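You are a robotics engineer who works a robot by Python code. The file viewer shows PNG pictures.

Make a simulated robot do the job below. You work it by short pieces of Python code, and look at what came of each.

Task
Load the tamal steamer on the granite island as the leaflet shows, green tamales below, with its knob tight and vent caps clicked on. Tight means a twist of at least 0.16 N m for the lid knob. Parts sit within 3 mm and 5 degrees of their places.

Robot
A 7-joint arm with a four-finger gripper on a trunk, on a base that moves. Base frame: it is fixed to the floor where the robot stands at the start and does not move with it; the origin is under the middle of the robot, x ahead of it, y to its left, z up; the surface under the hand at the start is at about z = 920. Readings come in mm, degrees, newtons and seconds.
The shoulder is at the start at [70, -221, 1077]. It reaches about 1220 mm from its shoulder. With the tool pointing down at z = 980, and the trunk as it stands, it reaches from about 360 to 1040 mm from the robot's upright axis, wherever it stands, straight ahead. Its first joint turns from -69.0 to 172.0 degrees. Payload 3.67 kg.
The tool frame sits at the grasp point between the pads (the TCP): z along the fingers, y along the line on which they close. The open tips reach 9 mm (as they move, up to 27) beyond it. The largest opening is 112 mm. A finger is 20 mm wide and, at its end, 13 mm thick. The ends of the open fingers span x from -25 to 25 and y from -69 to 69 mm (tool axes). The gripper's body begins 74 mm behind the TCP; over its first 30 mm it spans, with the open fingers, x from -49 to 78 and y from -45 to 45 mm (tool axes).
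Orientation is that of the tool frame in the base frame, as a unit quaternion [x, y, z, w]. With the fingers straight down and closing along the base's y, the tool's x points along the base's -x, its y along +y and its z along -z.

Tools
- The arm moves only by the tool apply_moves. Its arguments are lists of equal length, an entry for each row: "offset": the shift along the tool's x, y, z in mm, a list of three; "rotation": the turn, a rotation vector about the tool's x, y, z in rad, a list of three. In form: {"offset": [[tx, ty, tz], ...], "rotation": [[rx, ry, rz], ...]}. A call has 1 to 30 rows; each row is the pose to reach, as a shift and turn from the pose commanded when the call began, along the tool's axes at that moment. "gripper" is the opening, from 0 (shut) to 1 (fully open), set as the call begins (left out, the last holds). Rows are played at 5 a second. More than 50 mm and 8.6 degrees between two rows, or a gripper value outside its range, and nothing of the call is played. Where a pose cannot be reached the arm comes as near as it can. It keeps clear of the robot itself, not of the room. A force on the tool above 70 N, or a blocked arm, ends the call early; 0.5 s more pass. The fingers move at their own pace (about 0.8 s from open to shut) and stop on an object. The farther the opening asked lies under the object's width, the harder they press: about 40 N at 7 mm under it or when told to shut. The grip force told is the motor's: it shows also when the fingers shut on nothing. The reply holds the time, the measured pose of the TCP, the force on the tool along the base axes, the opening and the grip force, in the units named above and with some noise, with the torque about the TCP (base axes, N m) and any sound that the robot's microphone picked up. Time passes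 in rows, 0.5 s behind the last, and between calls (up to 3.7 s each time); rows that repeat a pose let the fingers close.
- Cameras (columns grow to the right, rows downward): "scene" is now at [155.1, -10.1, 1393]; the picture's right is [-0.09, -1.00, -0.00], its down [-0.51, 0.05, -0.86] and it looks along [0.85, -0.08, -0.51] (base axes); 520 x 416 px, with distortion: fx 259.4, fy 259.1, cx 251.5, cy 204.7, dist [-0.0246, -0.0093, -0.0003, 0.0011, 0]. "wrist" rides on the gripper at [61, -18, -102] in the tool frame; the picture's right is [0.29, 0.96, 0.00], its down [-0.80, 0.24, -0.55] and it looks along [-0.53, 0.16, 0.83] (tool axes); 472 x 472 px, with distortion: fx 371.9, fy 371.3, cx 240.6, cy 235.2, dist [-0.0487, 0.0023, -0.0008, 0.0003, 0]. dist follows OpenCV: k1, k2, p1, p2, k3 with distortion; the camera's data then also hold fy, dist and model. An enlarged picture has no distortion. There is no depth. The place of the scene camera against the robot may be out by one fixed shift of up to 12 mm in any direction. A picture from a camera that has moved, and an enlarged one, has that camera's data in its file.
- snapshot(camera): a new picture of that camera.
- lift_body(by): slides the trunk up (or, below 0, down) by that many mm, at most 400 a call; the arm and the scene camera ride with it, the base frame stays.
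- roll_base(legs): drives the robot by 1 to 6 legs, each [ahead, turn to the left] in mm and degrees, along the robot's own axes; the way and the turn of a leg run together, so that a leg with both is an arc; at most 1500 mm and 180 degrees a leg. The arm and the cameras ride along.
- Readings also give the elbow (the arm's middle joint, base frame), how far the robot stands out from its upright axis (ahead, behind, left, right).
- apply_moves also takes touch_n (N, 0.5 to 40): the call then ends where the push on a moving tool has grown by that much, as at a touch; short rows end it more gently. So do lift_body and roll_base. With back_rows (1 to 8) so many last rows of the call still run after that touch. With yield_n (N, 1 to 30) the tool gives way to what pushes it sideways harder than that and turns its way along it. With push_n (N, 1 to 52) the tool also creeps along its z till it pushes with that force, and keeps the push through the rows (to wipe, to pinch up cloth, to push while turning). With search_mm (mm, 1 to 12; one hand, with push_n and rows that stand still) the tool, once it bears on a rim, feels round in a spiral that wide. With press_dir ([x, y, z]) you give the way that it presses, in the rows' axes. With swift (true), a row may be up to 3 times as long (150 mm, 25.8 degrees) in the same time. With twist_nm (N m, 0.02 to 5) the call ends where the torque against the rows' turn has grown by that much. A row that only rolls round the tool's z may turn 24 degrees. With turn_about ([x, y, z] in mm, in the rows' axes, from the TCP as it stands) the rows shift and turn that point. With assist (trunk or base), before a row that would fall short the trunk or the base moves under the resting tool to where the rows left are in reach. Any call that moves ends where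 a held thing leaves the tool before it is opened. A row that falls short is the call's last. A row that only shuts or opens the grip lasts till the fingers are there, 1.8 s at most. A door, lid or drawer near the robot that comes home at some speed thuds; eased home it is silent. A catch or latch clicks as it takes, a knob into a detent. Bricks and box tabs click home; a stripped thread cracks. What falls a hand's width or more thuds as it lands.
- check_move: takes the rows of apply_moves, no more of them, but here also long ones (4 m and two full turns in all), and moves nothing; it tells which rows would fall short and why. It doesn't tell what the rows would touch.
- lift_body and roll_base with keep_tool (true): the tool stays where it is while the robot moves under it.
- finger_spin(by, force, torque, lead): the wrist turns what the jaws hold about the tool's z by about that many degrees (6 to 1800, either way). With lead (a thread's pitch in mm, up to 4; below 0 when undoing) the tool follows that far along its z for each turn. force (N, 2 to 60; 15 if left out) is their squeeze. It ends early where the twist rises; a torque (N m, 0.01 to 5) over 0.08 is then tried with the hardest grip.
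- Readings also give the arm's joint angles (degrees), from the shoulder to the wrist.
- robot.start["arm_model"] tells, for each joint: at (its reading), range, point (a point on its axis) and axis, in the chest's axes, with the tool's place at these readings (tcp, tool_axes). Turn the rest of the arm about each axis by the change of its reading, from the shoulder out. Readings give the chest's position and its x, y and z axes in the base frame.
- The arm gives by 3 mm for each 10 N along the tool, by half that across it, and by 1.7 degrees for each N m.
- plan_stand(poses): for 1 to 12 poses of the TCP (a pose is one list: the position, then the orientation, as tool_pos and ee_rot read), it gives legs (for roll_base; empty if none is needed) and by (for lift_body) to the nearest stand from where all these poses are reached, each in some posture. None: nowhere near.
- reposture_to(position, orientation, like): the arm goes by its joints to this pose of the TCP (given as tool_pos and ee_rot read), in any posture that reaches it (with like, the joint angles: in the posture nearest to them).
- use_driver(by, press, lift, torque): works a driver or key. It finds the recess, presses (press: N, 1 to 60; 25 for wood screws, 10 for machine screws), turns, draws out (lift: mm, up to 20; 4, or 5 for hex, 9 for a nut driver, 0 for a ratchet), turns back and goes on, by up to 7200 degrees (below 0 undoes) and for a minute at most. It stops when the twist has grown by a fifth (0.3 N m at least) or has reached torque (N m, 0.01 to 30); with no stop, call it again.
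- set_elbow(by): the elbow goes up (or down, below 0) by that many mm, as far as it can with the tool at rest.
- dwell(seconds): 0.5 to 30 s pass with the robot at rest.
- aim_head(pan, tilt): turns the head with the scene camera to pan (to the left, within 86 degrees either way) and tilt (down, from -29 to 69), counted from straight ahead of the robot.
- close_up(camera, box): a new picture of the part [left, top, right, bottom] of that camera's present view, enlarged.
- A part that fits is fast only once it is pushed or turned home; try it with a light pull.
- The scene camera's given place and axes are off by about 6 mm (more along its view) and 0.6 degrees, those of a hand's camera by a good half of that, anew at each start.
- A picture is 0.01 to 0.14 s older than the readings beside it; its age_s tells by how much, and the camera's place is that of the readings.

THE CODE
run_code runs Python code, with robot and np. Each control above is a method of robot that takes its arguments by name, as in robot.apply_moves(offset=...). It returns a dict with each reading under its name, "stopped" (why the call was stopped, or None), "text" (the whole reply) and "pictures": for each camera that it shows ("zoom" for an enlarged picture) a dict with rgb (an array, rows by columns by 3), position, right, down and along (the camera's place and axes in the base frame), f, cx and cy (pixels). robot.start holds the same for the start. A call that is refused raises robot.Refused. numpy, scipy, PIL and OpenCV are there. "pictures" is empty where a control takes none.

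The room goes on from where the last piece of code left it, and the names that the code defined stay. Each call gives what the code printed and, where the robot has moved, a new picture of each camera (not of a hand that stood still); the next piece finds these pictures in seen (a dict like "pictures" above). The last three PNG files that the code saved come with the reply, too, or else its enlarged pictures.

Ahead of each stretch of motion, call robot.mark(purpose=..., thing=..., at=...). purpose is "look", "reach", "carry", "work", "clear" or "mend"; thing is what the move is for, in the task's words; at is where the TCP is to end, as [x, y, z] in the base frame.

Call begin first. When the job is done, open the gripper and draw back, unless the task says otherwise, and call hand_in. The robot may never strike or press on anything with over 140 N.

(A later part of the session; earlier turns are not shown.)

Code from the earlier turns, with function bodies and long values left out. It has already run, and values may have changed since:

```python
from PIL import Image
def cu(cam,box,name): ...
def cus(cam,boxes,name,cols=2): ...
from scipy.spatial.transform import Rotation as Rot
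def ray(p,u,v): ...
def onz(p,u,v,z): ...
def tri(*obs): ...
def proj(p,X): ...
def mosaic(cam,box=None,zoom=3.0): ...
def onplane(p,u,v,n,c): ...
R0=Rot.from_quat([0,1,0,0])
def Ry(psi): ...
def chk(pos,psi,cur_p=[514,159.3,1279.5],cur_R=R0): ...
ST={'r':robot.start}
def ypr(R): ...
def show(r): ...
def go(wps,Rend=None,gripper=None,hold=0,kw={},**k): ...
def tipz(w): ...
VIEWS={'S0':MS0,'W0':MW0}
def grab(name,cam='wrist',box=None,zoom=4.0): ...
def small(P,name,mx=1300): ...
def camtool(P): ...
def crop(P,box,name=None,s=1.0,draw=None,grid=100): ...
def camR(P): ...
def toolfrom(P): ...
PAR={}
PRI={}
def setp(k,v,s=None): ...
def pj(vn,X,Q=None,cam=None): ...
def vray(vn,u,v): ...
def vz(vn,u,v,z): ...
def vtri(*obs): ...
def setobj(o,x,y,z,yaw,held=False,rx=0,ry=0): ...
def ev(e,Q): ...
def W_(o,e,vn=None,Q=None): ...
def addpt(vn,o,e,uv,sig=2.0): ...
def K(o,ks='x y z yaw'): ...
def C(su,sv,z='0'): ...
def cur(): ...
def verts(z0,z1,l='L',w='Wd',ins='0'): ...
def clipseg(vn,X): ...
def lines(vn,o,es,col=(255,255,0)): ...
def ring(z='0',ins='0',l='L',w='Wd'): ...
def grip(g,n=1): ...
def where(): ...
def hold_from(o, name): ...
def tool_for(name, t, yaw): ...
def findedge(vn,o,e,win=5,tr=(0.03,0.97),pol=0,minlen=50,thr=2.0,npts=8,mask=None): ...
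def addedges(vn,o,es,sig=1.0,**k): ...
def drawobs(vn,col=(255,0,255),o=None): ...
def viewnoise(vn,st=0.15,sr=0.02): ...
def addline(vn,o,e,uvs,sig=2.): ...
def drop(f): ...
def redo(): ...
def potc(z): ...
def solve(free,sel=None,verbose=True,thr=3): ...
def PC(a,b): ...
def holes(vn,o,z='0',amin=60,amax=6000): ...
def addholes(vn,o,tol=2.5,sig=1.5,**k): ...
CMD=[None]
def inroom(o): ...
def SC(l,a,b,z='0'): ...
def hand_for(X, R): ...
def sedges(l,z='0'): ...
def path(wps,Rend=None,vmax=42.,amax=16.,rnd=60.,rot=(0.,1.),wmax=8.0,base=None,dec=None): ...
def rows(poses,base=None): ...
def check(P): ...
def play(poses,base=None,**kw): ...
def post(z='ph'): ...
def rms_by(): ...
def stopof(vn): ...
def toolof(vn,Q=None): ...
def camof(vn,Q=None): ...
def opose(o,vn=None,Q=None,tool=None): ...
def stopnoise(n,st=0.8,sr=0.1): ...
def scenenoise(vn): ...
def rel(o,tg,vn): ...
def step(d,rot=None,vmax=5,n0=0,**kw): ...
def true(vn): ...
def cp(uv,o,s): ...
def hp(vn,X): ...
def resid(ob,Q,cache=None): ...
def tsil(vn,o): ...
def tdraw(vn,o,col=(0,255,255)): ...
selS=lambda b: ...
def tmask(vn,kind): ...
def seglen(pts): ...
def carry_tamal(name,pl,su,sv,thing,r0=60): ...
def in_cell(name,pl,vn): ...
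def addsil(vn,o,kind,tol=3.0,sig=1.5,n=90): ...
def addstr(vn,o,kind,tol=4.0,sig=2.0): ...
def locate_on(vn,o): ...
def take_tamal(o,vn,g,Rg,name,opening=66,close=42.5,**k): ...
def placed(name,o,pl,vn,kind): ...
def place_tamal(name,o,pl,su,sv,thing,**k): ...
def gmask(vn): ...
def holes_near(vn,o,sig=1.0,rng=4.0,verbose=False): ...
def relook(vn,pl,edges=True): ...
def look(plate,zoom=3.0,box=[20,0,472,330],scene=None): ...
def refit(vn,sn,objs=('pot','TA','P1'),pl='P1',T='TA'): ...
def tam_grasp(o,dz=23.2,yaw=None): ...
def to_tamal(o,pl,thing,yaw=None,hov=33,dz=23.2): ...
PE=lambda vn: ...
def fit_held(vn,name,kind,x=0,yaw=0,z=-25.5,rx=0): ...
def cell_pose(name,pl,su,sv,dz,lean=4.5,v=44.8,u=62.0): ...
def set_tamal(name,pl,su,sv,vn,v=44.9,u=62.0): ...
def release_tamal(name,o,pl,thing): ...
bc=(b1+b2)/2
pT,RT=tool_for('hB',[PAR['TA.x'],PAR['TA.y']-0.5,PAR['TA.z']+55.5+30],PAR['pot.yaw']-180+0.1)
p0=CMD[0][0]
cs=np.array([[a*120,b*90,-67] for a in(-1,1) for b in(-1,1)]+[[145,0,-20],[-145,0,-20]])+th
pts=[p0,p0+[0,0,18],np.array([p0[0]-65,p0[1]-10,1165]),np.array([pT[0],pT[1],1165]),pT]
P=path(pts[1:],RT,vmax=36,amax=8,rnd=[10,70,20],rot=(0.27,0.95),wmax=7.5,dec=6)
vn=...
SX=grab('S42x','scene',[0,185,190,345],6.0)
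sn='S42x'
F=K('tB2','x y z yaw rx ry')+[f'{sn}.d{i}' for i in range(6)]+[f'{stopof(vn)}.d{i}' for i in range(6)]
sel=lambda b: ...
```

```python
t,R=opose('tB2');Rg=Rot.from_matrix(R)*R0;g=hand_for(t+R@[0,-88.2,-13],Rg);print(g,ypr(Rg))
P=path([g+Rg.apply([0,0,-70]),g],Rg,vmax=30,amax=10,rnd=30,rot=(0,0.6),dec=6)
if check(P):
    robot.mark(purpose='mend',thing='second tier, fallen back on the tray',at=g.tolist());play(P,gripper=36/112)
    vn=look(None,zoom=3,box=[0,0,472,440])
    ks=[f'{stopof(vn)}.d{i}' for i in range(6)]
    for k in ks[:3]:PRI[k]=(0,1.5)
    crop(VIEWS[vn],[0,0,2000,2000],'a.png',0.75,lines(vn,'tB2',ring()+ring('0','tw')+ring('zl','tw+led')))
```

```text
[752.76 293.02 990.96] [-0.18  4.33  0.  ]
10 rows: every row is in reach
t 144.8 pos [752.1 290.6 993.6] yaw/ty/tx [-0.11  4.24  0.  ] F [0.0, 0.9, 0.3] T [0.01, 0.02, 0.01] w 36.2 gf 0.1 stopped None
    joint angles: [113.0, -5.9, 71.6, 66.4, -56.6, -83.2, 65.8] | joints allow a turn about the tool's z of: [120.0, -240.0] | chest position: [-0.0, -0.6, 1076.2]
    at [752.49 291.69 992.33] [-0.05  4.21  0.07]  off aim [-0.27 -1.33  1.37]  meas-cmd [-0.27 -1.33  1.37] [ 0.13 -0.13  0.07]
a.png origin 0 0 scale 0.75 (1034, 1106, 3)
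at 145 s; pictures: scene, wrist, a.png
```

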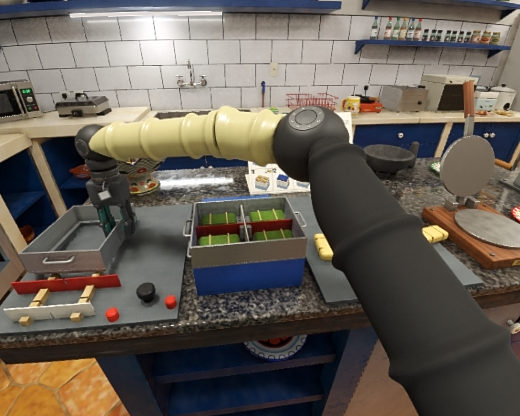

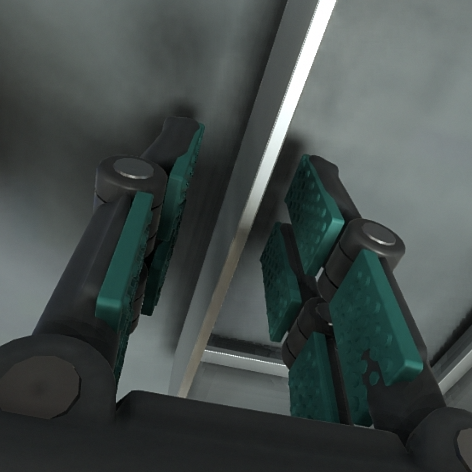

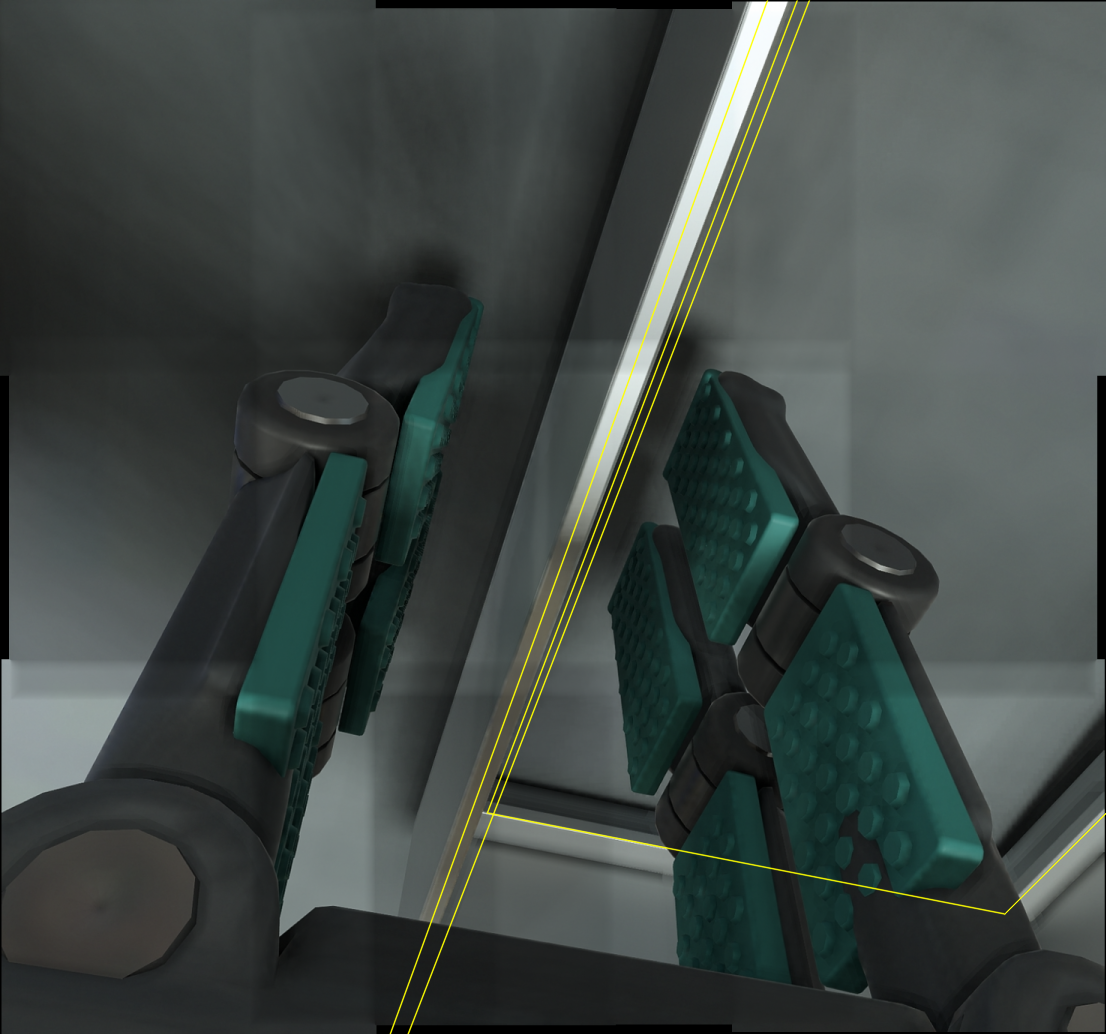

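```python
r=grip(0.0)
setobj('hB',0.5,PAR['hA.y'],10.5,0,True,-1.2,-0.2)
pT,RT=tool_for('hB',[PAR['TA.x'],PAR['TA.y']-0.5,PAR['TA.z']+55.5+30],PAR['pot.yaw']-180+0.1);p0=CMD[0][0];print(pT,ypr(RT))
pts=[p0,np.array([p0[0],p0[1],1152]),np.array([pT[0],pT[1],1152]),pT]
P=path(pts[1:],RT,vmax=27,amax=7,rnd=[75,14],rot=(0.15,0.95),wmax=7,dec=6)
th=np.array([PAR['hB.'+k] for k in 'xyz']);cs=np.array([[a*120,b*90,-67] for a in(-1,1) for b in(-1,1)]+[[145,0,-20],[-145,0,-20]])+th
print([(int(np.hypot(*(X[:,:2]-bc[:2]).T).min()),int(X[:,2].min()),int(X[:,1].min())) for X in[(R*R0.inv()).apply(cs)+p for p,R in P]])
if r['width']>2.5 and check(P):
    robot.mark(purpose='carry',thing='second tier',at=(pT-[0,0,30]).tolist());play(P)
    vn=look(None,zoom=4,box=[0,0,472,472],scene=[165,140,335,300]);sn='S'+vn[1:]
    D=lambda v:lines(v,'TA',ring()+ring('0','tw'))+lines(v,'hB',ring()+ring('0','tw')+ring('zl','tw+led')+ring('-Ht'),(0,255,0))
    crop(VIEWS[vn],[0,0,2000,2000],'a.png',0.62,D(vn));crop(VIEWS[sn],[0,0,2000,2000],'b.png',1.2,D(sn))
```

```text
t 145.5 pos [752.5 290.4 993.4] yaw/ty/tx [-0.35  4.13  0.13] F [-0.2, 1.3, 0.0] T [0.0, -0.02, -0.12] w 3.7 gf 37.9 stopped None
    mean force: [0.06, -0.06, 0.28] | joint angles: [113.0, -5.9, 71.6, 66.3, -56.6, -83.2, 66.0] | joints allow a turn about the tool's z of: [120.0, -240.0] | chest position: [-0.0, -0.5, 1076.2]
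[ 572.45  -39.95 1131.57] [-87.93  -1.19   0.24]
[(247, 928, 292), (247, 939, 292), (247, 956, 292), (247, 980, 292), (247, 1007, 291), (241, 1033, 282), (239, 1058, 264), (246, 1076, 237), (247, 1085, 204), (247, 1088, 170), (256, 1088, 135), (275, 1089, 100), (303, 1090, 67), (338, 1091, 34), (378, 1092, 3), (405, 1093, -26), (408, 1093, -54), (417, 1094, -84), (432, 1094, -117), (451, 1094, -149), (468, 1094, -172), (477, 1086, -181), (478, 1077, -182), (478, 1074, -182)]
24 rows: every row is in reach
t 150.7 pos [ 573.6  -43.8 1131.7] yaw/ty/tx [-87.64  -1.2    0.92] F [0.7, -0.1, -2.7] T [-0.04, 0.25, -0.01] w 3.7 gf 37.6 stopped None
    joint angles: [147.8, 29.8, 55.5, 115.6, -45.6, -72.7, 151.3] | joints allow a turn about the tool's z of: [50.0, -340.0] | chest position: [-0.2, -0.1, 1077.3]
    at [ 573.59  -43.39 1131.46] [-87.64  -1.2    0.77]  off aim [ 1.14 -3.44 -0.12]  meas-cmd [ 1.14 -3.44 -0.12] [ 0.29 -0.01  0.53]
a.png origin 0 0 scale 0.62 (1224, 1223, 3)
b.png origin 0 0 scale 1.2 (1165, 1232, 3)
at 151 s; pictures: scene, wrist, a.png, b.png
```

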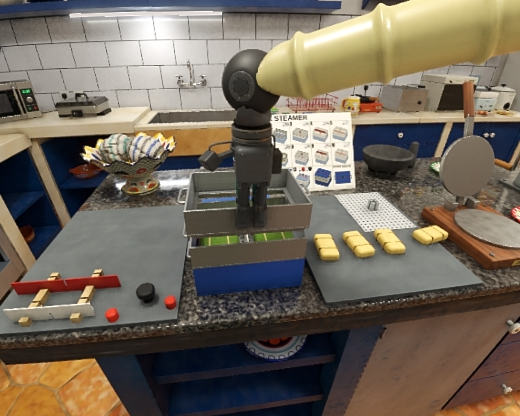

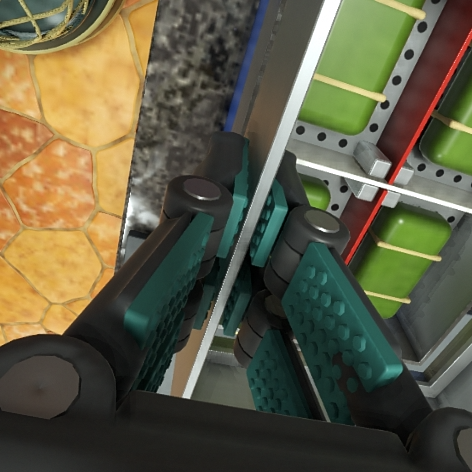

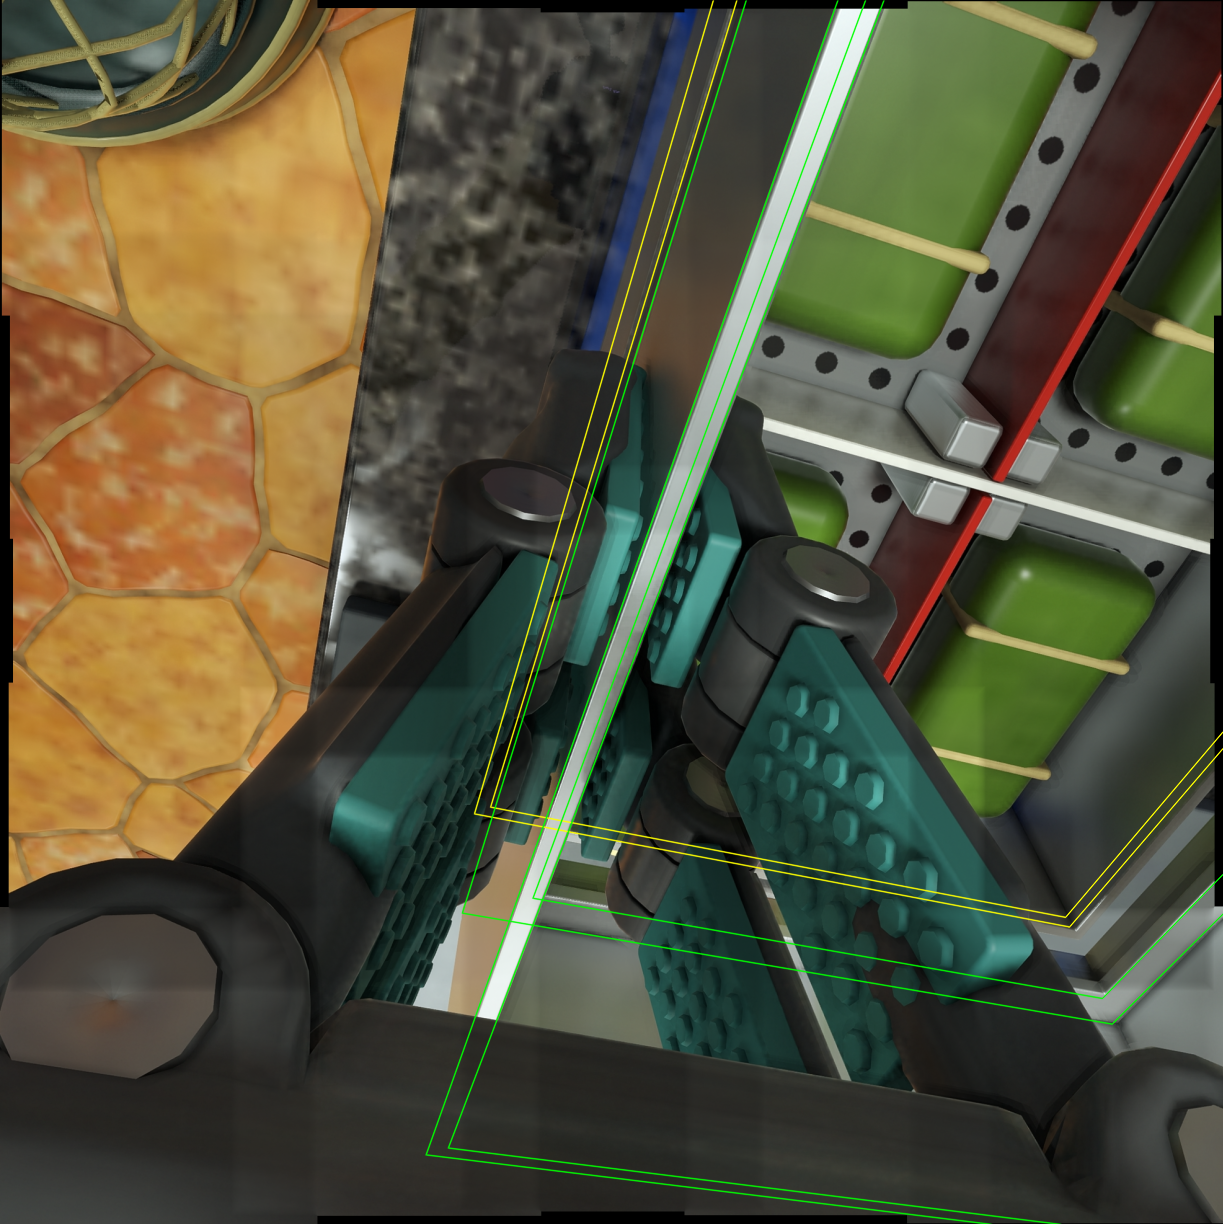

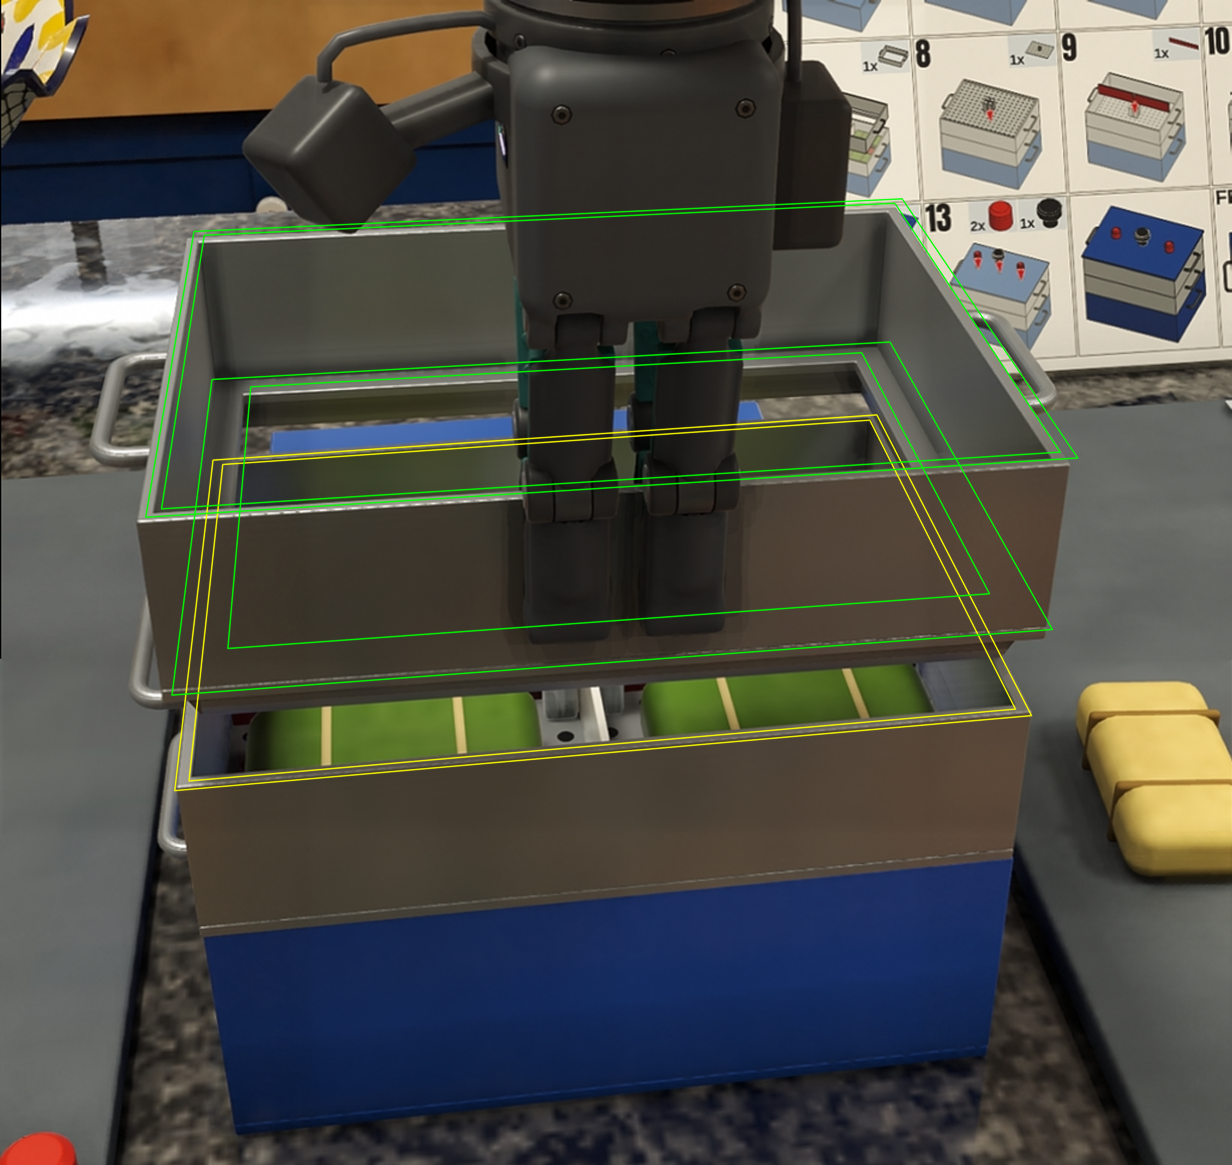

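```python
print(vn,sn)
for uv,e in [((137,522),C(-1,-1)),((1069,463),C(1,-1)),((897,207),C(1,1)),((190,238),C(-1,1)),((162,700),C(-1,-1,'-Ht')),((1045,638),C(1,-1,'-Ht'))]:addpt(sn,'hB',e,cp(uv,(0,0),1.2),1.5)
addline(vn,'hB',ring()[1],[cp(u,(0,0),0.62) for u in[(838,10),(477,1016)]]);addline(vn,'hB',ring('0','tw')[1],[cp(u,(0,0),0.62) for u in[(879,10),(497,1018)]])
ks=[f'{stopof(vn)}.d{i}' for i in range(6)];kss=[f'{sn}.d{i}' for i in range(6)]
for k in ks[:3]:PRI[k]=(0,1.3)
for k in kss[:3]:PRI[k]=(0,0.5)
holes_near(vn,'P1',rng=5,verbose=True)
addedges(sn,'pot',[ring('-Hp')[3]]+verts('0','-Hp')[::3],win=4,minlen=80);addedges(sn,'TA',[ring()[3],ring('0','tw')[3]]+verts('0','-Ht')[::3],win=4,minlen=80)
sel=lambda b:b['vn'] in(vn,sn);F=K('hB','x y z yaw rx ry')+ks+kss
solve(F,sel)
holes_near(vn,'P1',rng=3,verbose=True)
addedges(sn,'hB',ring()+ring('0','tw')+ring('zl','tw+led')[2:]+verts('0','-Ht')[1:3],win=3,minlen=80);addedges(vn,'hB',ring('zl','tw+led')[3:],win=6,minlen=80)
addedges(vn,'TA',[ring()[1],ring('0','tw')[1]],win=6,minlen=100)
solve(F,sel,thr=5);true(vn)
rel('hB','TA',vn);rel('hB','pot',vn)
for o in('G1s','G2s','G3s'):
    setobj(o+'w',*[PAR[k] for k in K(o)]);addsil(vn,o+'w','g',2,2);addstr(vn,o+'w','g',3,1.5);PRI[o+'w.yaw']=(PAR[o+'.yaw'],0.5);solve(K(o+'w','x y yaw'),lambda b:b['o']==o+'w',verbose=False);in_cell(o+'w','P1',vn)
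crop(VIEWS[vn],[1100,0,2000,1700],'a.png',0.75,D(vn)+drawobs(vn)+sum([tdraw(vn,o+'sw') for o in('G1','G2','G3')],[]))
```

```text
W44 S44
W44 P1 holes 12
hB.x=-0.18±0.33  hB.y=89.82±0.15  hB.z=10.29±0.42  hB.yaw=-0.01±0.08  hB.rx=-1.50±0.21  hB.ry=-0.12±0.17
n 16 rms 1.6
   big W44 hB e [[1*(L/2-(tw)),-1*(Wd/2-(tw)),0],[-1*(L/2-(tw)),-1*(Wd/2-(tw)),0]] [-4.82 -1.12]
W44 P1 holes 12
hB.x=-0.87±0.21  hB.y=89.74±0.12  hB.z=10.62±0.26  hB.yaw=0.04±0.06  hB.rx=-1.54±0.08  hB.ry=-0.25±0.09
n 30 rms 1.36
true [ 571.55  -42.08 1129.36] [-87.74  -1.     1.03] true-cmd [-0.89 -2.13 -2.21] [0.19 0.19 0.79]
hB minus TA [-0.9  -1.13 83.18] [179.94   0.53   0.72]
hB minus pot [ -1.27  -0.18 138.66] [-179.67    0.53    0.72]
G1sw on plate (u,v,z) [ 60.93 -44.36  13.1 ] [179.73   0.    -0.  ]
G2sw on plate (u,v,z) [-61.45 -44.27  13.1 ] [-179.94    0.     -0.  ]
G3sw on plate (u,v,z) [61.47 43.3  13.1 ] [-179.94    0.     -0.  ]
a.png origin 1100 0 scale 0.75 (1275, 655, 3)
at 151 s; pictures: a.png
```

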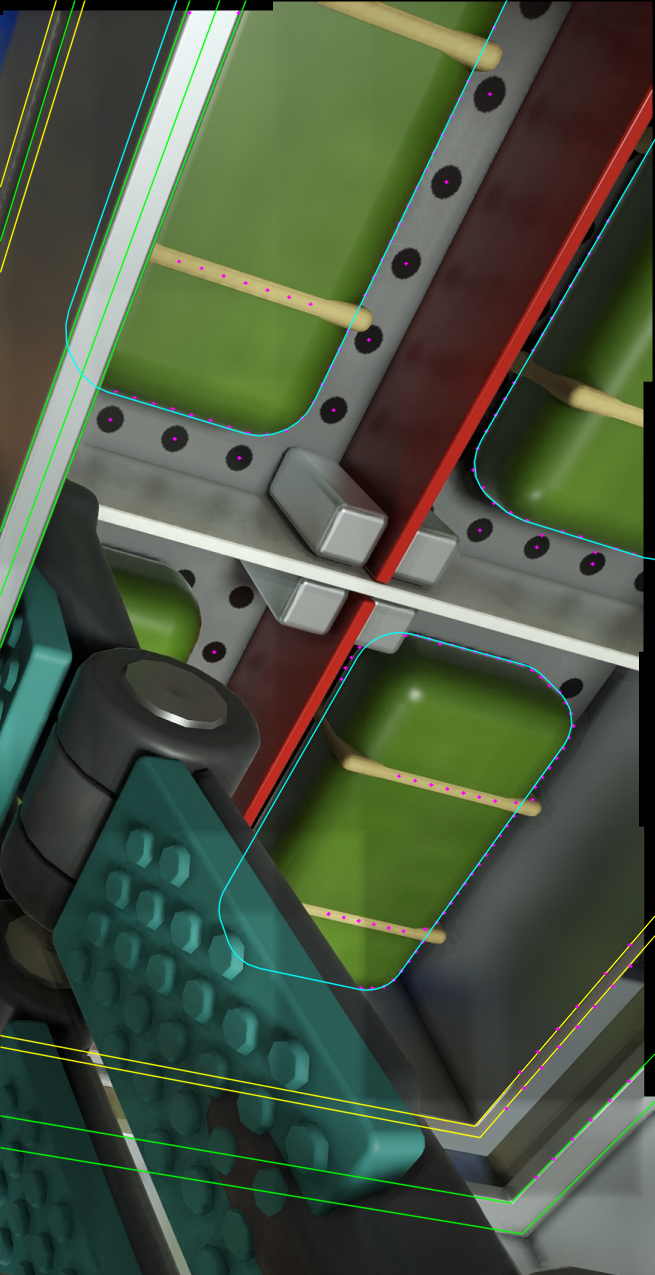

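```python
def servo(name,t,yaw,vn,gain=1.0,vmax=5,n0=1,**kw):
    pT,RT=tool_for(name,t,yaw);p,M,_=toolof(vn);Rt=Rot.from_matrix(M)*R0
    d=pT-p;d[:2]*=gain;rot=(RT*Rt.inv()).as_euler('zyx',degrees=True);print('servo',d,rot)
    return step(d,rot=rot,vmax=vmax,n0=n0,**kw)
def look_tier():
    vn=look('P1',zoom=4,box=[230,0,472,400],scene=[165,170,335,300]);sn='S'+vn[1:]
    ks=[f'{stopof(vn)}.d{i}' for i in range(6)];kss=[f'{sn}.d{i}' for i in range(6)]
    for k in kss[:3]:PRI[k]=(0,0.5)
    drop(lambda b:b['vn']==vn and b['o']=='TA')
    addedges(sn,'pot',[ring('-Hp')[3]]+verts('0','-Hp')[::3],win=4,minlen=80);addedges(sn,'TA',verts('0','-Ht')[::3],win=4,minlen=60,tr=(0.25,0.97))
    addedges(sn,'hB',ring()+ring('0','tw')+verts('0','-Ht')[1:3],win=3,minlen=80)
    solve(ks+kss,lambda b:b['vn'] in(vn,sn),thr=5);true(vn);rel('hB','TA',vn);rel('hB','pot',vn);return vn,sn
servo('hB',[PAR['TA.x']+0.3,PAR['TA.y']-0.5,PAR['TA.z']+69],PAR['TA.yaw']-180-0.2,vn,vmax=4)
vn,sn=look_tier();crop(VIEWS[sn],[0,0,2000,2000],'b.png',1.2,drawobs(sn))
```

```text
servo [  1.31   0.69 -14.95] [-0.14 -0.53 -0.72]
t 152.0 pos [ 575.8  -43.4 1117.4] yaw/ty/tx [-87.57  -1.94   0.2 ] F [0.1, -0.3, -3.8] T [-0.02, 0.26, -0.02] w 3.7 gf 37.8 stopped None
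    joint angles: [147.7, 29.1, 54.5, 116.4, -46.8, -71.2, 151.9] | joints allow a turn about the tool's z of: [50.0, -340.0] | chest position: [-0.2, -0.1, 1077.4]
    at [ 574.94  -41.1  1116.27] [-87.56  -1.85   0.15]  off aim [ 1.18 -1.84 -0.35]  meas-cmd [ 1.18 -1.84 -0.35] [ 0.5  -0.13  0.63]
W45 holes 11 hand correction [-1.74  0.6   0.54 -0.01 -0.02 -0.07] [('P1', 0.5), ('TA', 4.6), ('TA', 3.7)]

n 16 rms 1.15
true [ 573.27  -40.61 1116.27] [-87.66  -1.93   0.19] true-cmd [-0.49 -1.35 -0.35] [ 0.41 -0.21  0.67]
hB minus TA [ 0.6   0.63 71.47] [-179.99   -0.4    -0.12]
hB minus pot [  0.24   1.59 126.94] [-179.6    -0.4    -0.12]
b.png origin 0 0 scale 1.2 (947, 1232, 3)
at 152 s; pictures: scene, wrist, b.png
```

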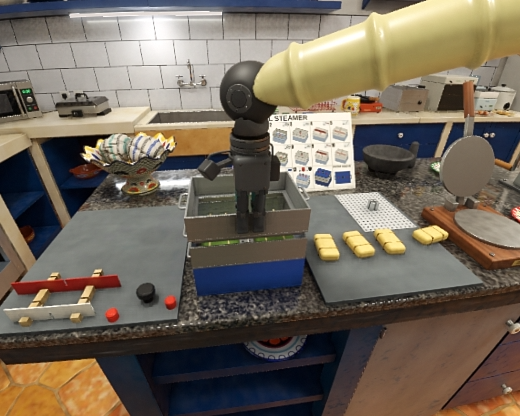

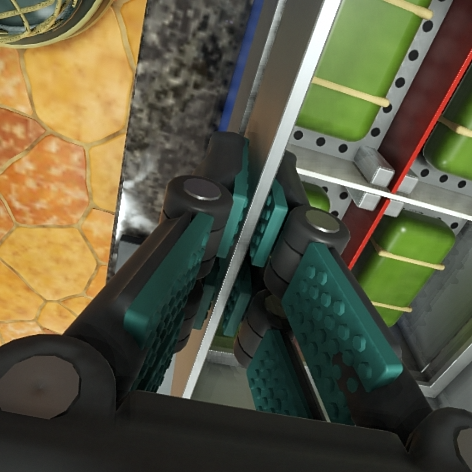

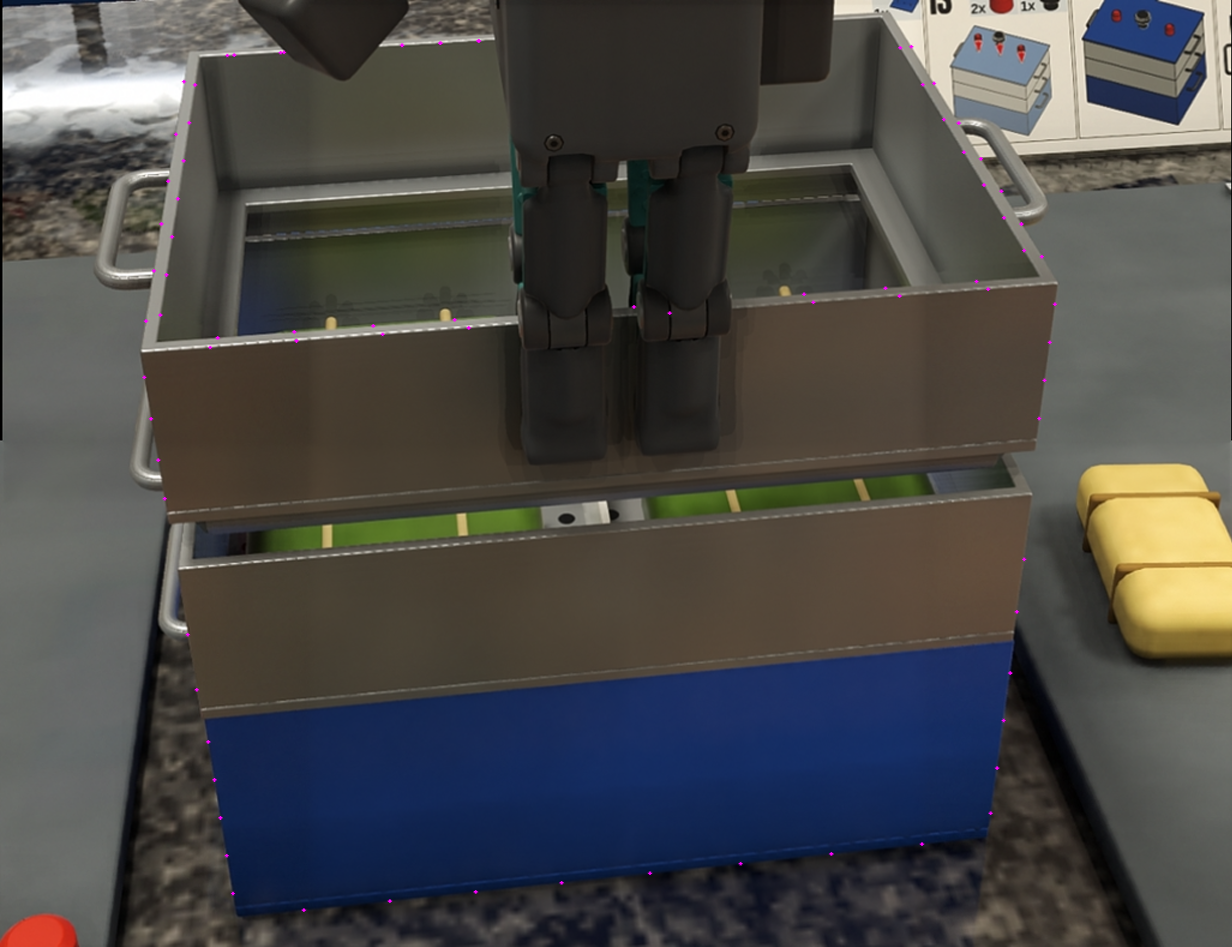

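```python
p0,Rc=CMD[0];R1=Rot.from_euler('zyx',[-0.3,0.3,0.1],degrees=True)*Rc
P=[(p0+d,R1) for d in[(-0.3,-0.6,-3),(-0.3,-0.8,-6.5),(-0.3,-1.0,-10),(-0.3,-1.8,-12.5),(-0.3,-2.8,-13.5),(-0.3,-3.5,-13.8)]]
play(P,touch_n=9)
vn=look('P1',zoom=4,box=[230,0,472,400],scene=[165,170,335,300]);sn='S'+vn[1:]
def stack_scene(sn,objs):
    kss=[f'{sn}.d{i}' for i in range(6)]
    for k in kss[:3]:PRI[k]=(0,0.5)
    addedges(sn,'pot',[ring('-Hp')[3]]+verts('0','-Hp')[::3],win=4,minlen=80,tr=(0.1,0.97));solve(kss,lambda b:b['vn']==sn and b['o']=='pot',verbose=False)
    for o in objs:
        for k in K(o):PRI[k]=(PAR[k],dict(x=0.6,y=2,z=0.3,w=0.3)[k[-1]])
        addedges(sn,o,verts('0','-Ht')[::3],win=6,minlen=60,tr=(0.15,0.9));solve(K(o),lambda b:b['vn']==sn and b['o']==o,verbose=False);rel(o,'pot',sn)
stack_scene(sn,['TA'])
ims=[crop(VIEWS[sn],b,None,3.5,drawobs(sn)) for b in([110,380,230,640],[770,320,890,580])];Image.fromarray(np.hstack(ims)).save('a.png')
```

```text
t 153.5 pos [ 574.2  -46.1 1103.7] yaw/ty/tx [-87.57  -1.53   0.28] F [-0.3, 4.3, -1.9] T [0.07, 0.22, 0.25] w 3.7 gf 37.6 stopped None
    joint angles: [146.5, 29.5, 54.3, 117.4, -47.9, -70.3, 152.6] | joints allow a turn about the tool's z of: [60.0, -340.0] | chest position: [-0.3, -0.4, 1078.8]
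    at [ 575.07  -44.1  1103.04] [-87.63  -1.47   0.22]  off aim [ 1.62 -1.34  0.22]  meas-cmd [ 1.62 -1.34  0.22] [ 0.73 -0.05  0.6 ]
W46 holes 5 hand correction [-2.35  1.96 -0.54  0.01  0.02 -0.03] [('P1', 0.6)]
TA minus pot [-0.45  0.7  55.48] [ 0.38  0.   -0.  ]
at 154 s; pictures: scene, wrist, a.png
```

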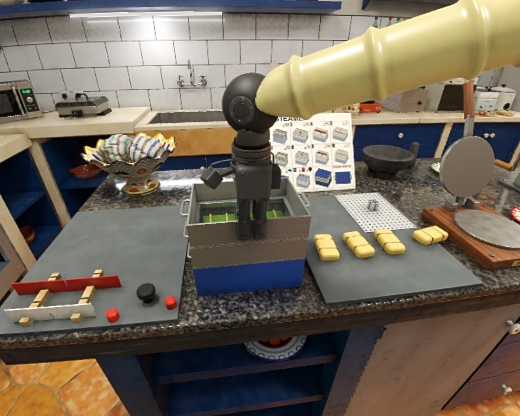

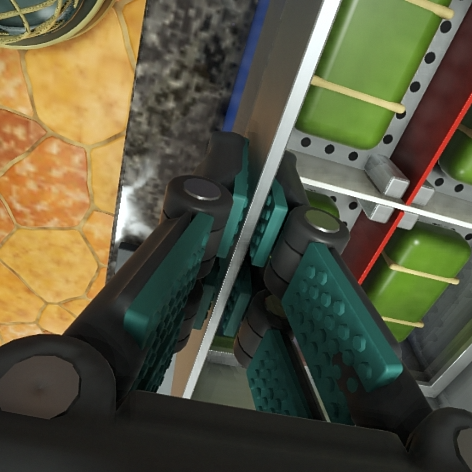

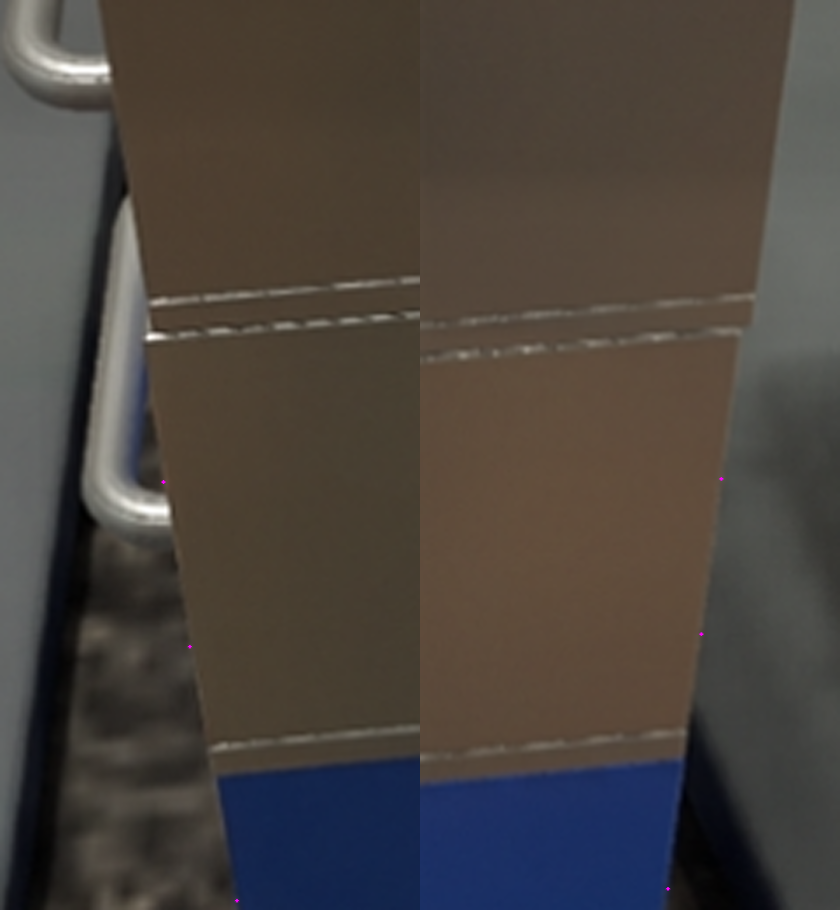

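```python
step([0.2,-1.5,0],vmax=0.8)
vn=look(None,zoom=4,box=[230,0,472,400],scene=[165,170,335,300]);sn='S'+vn[1:]
stack_scene(sn,['TA'])
ims=[crop(VIEWS[sn],b,None,3.5,drawobs(sn)) for b in([110,380,230,640],[770,320,890,580])];Image.fromarray(np.hstack(ims)).save('a.png')
```

```text
t 154.0 pos [ 575.1  -45.5 1103.6] yaw/ty/tx [-87.73  -1.45   0.19] F [-0.8, 3.2, -2.2] T [0.06, 0.17, 0.33] w 3.7 gf 38.0 stopped None
    joint angles: [146.6, 29.6, 54.3, 117.4, -48.0, -70.3, 152.6] | joints allow a turn about the tool's z of: [60.0, -340.0] | chest position: [-0.3, -0.5, 1078.8]
    at [ 573.83  -44.77 1102.31] [-87.7   -1.48   0.25]  off aim [ 0.18 -0.51 -0.51]  meas-cmd [ 0.18 -0.51 -0.51] [ 0.66 -0.07  0.64]
TA minus pot [-0.53 -0.45 55.48] [ 0.39  0.   -0.  ]
at 154 s; pictures: scene, wrist, a.png
```

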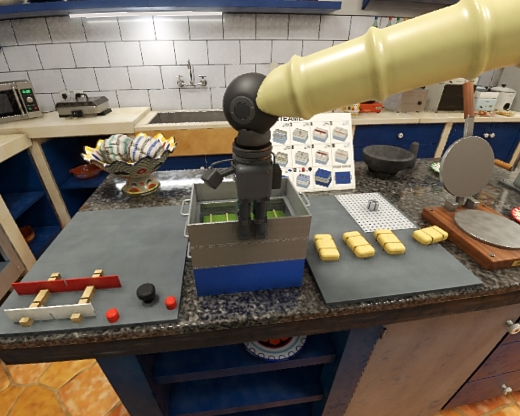

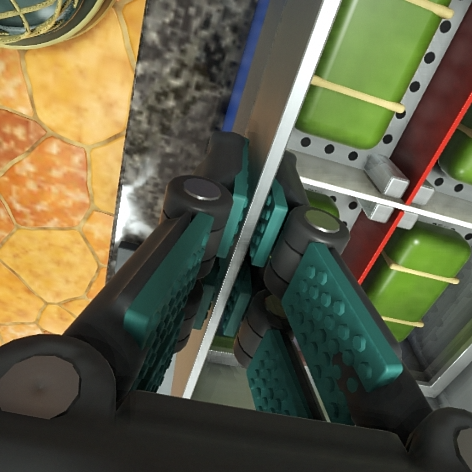

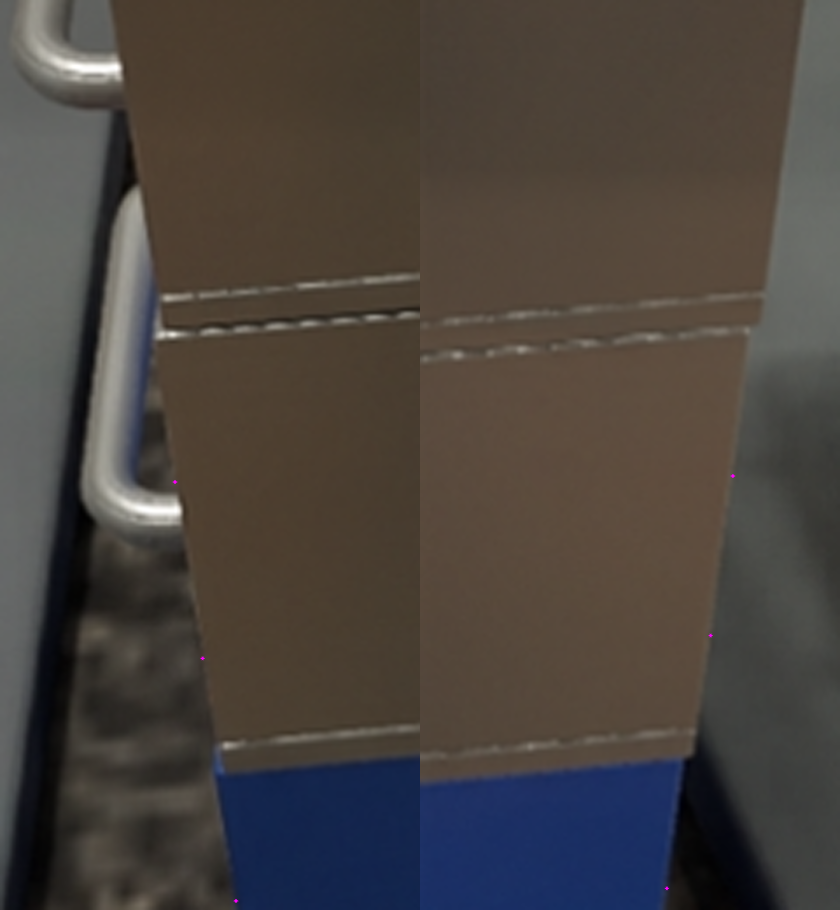

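```python
PAR['P1.y']-=1.4
r=step([0,2.6,-1.0],vmax=1.4)
p0,Rc=CMD[0]
robot.mark(purpose='clear',thing='second tier',at=p0.tolist());grip(46/112)
CMD[0]=(CMD[0][0]+[-0.6,-0.5,-0.3],Rot.from_euler('zyx',[0.3,-0.05,0.6],degrees=True)*CMD[0][1]);p0,Rc=CMD[0]
Rg=Ry(PAR['p2.yaw']-90);g=hand_for(W_('p2','[0,0,32.5]'),Rg);hv=g+[0,0,42];print(g)
pts=[p0,np.array([p0[0],p0[1],1185]),np.array([hv[0]-15,hv[1]+20,1130]),hv]
P=path(pts[1:],Rg,vmax=44,amax=12,rnd=[32,80],rot=(0.15,0.9),dec=8)
print([(p.round(0).tolist()) for p,R in P[:12]])
if check(P+[(g,Rg)]):
    robot.mark(purpose='reach',thing='second perforated plate',at=g.tolist());play(P);print(ST['r']['elbow'])
    vn=look(None,zoom=3,box=[0,0,472,330],scene=[165,150,335,300]);sn='S'+vn[1:]
    ks=[f'{stopof(vn)}.d{i}' for i in range(6)]
    for k in ks[:3]:PRI[k]=(0,1.5)
    for rng in(5,3):holes_near(vn,'p2',rng=rng,verbose=True);solve(ks,lambda b:b['vn']==vn,verbose=False)
    true(vn)
    setobj('TB',PAR['TA.x'],PAR['TA.y'],PAR['TA.z']+55.6,PAR['TA.yaw'])
    crop(VIEWS[sn],[0,0,2000,2000],'b.png',1.2,lines(sn,'TB',ring()+ring('0','tw')));crop(VIEWS[vn],[0,0,2000,2000],'a.png',0.6,drawobs(vn)+lines(vn,'p2',post()))
```

```text
t 154.5 pos [ 574.   -44.8 1104. ] yaw/ty/tx [-88.05  -1.46   0.19] F [-0.4, 0.2, -3.1] T [-0.04, 0.27, 0.12] w 3.7 gf 37.7 stopped None
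    joint angles: [146.5, 29.3, 54.2, 117.2, -47.7, -70.3, 152.9] | joints allow a turn about the tool's z of: [60.0, -340.0] | chest position: [-0.3, -0.5, 1078.8]
    at [ 575.04  -43.31 1103.79] [-88.06  -1.31   0.19]  off aim [ 1.38 -1.65  1.97]  meas-cmd [ 1.38 -1.65  1.97] [0.3  0.11 0.57]
t 155.3 pos [ 575.2  -44.1 1102.2] yaw/ty/tx [-87.89  -1.29   0.19] F [0.0, 0.3, 0.2] T [-0.02, 0.01, 0.01] w 46.2 gf 0.0 stopped None
    mean force: [0.17, -0.09, -0.65] | joint angles: [146.5, 29.2, 54.2, 117.1, -47.7, -70.3, 152.8] | joints allow a turn about the tool's z of: [60.0, -340.0] | chest position: [-0.4, -0.6, 1078.8]
[ 864.13 -476.45  966.51]
[[573.0, -42.0, 1107.0], [573.0, -42.0, 1125.0], [573.0, -42.0, 1155.0], [587.0, -63.0, 1182.0], [611.0, -99.0, 1177.0], [635.0, -135.0, 1173.0], [659.0, -172.0, 1168.0], [683.0, -208.0, 1163.0], [707.0, -244.0, 1158.0], [731.0, -280.0, 1153.0], [756.0, -316.0, 1149.0], [780.0, -352.0, 1144.0]]
21 rows: every row is in reach
t 159.7 pos [ 864.8 -480.6 1012.2] yaw/ty/tx [-88.38  -0.    -0.32] F [0.4, 0.2, -0.5] T [0.04, 0.01, 0.02] w 46.2 gf 0.1 stopped None
    joint angles: [126.8, 44.8, 43.4, 72.4, -60.4, -81.5, 103.2] | joints allow a turn about the tool's z of: [130.0, -280.0] | chest position: [-0.1, -1.5, 1077.7]
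    at [ 865.71 -479.36 1010.53] [-88.38   0.06  -0.33]  off aim [ 1.58 -2.91  2.03]  meas-cmd [ 1.58 -2.91  2.03] [-0.27  0.06 -0.33]
[395.5, -570.4, 1287.3]
W48 p2 holes 95
W48 p2 holes 94
true [ 863.82 -480.79 1011.96] [-88.44   0.08  -0.3 ] true-cmd [-0.32 -4.34  3.45] [-0.34  0.08 -0.3 ]
b.png origin 0 0 scale 1.2 (1092, 1232, 3)
a.png origin 0 0 scale 0.6 (619, 884, 3)
at 160 s; pictures: scene, wrist, b.png, a.png
```

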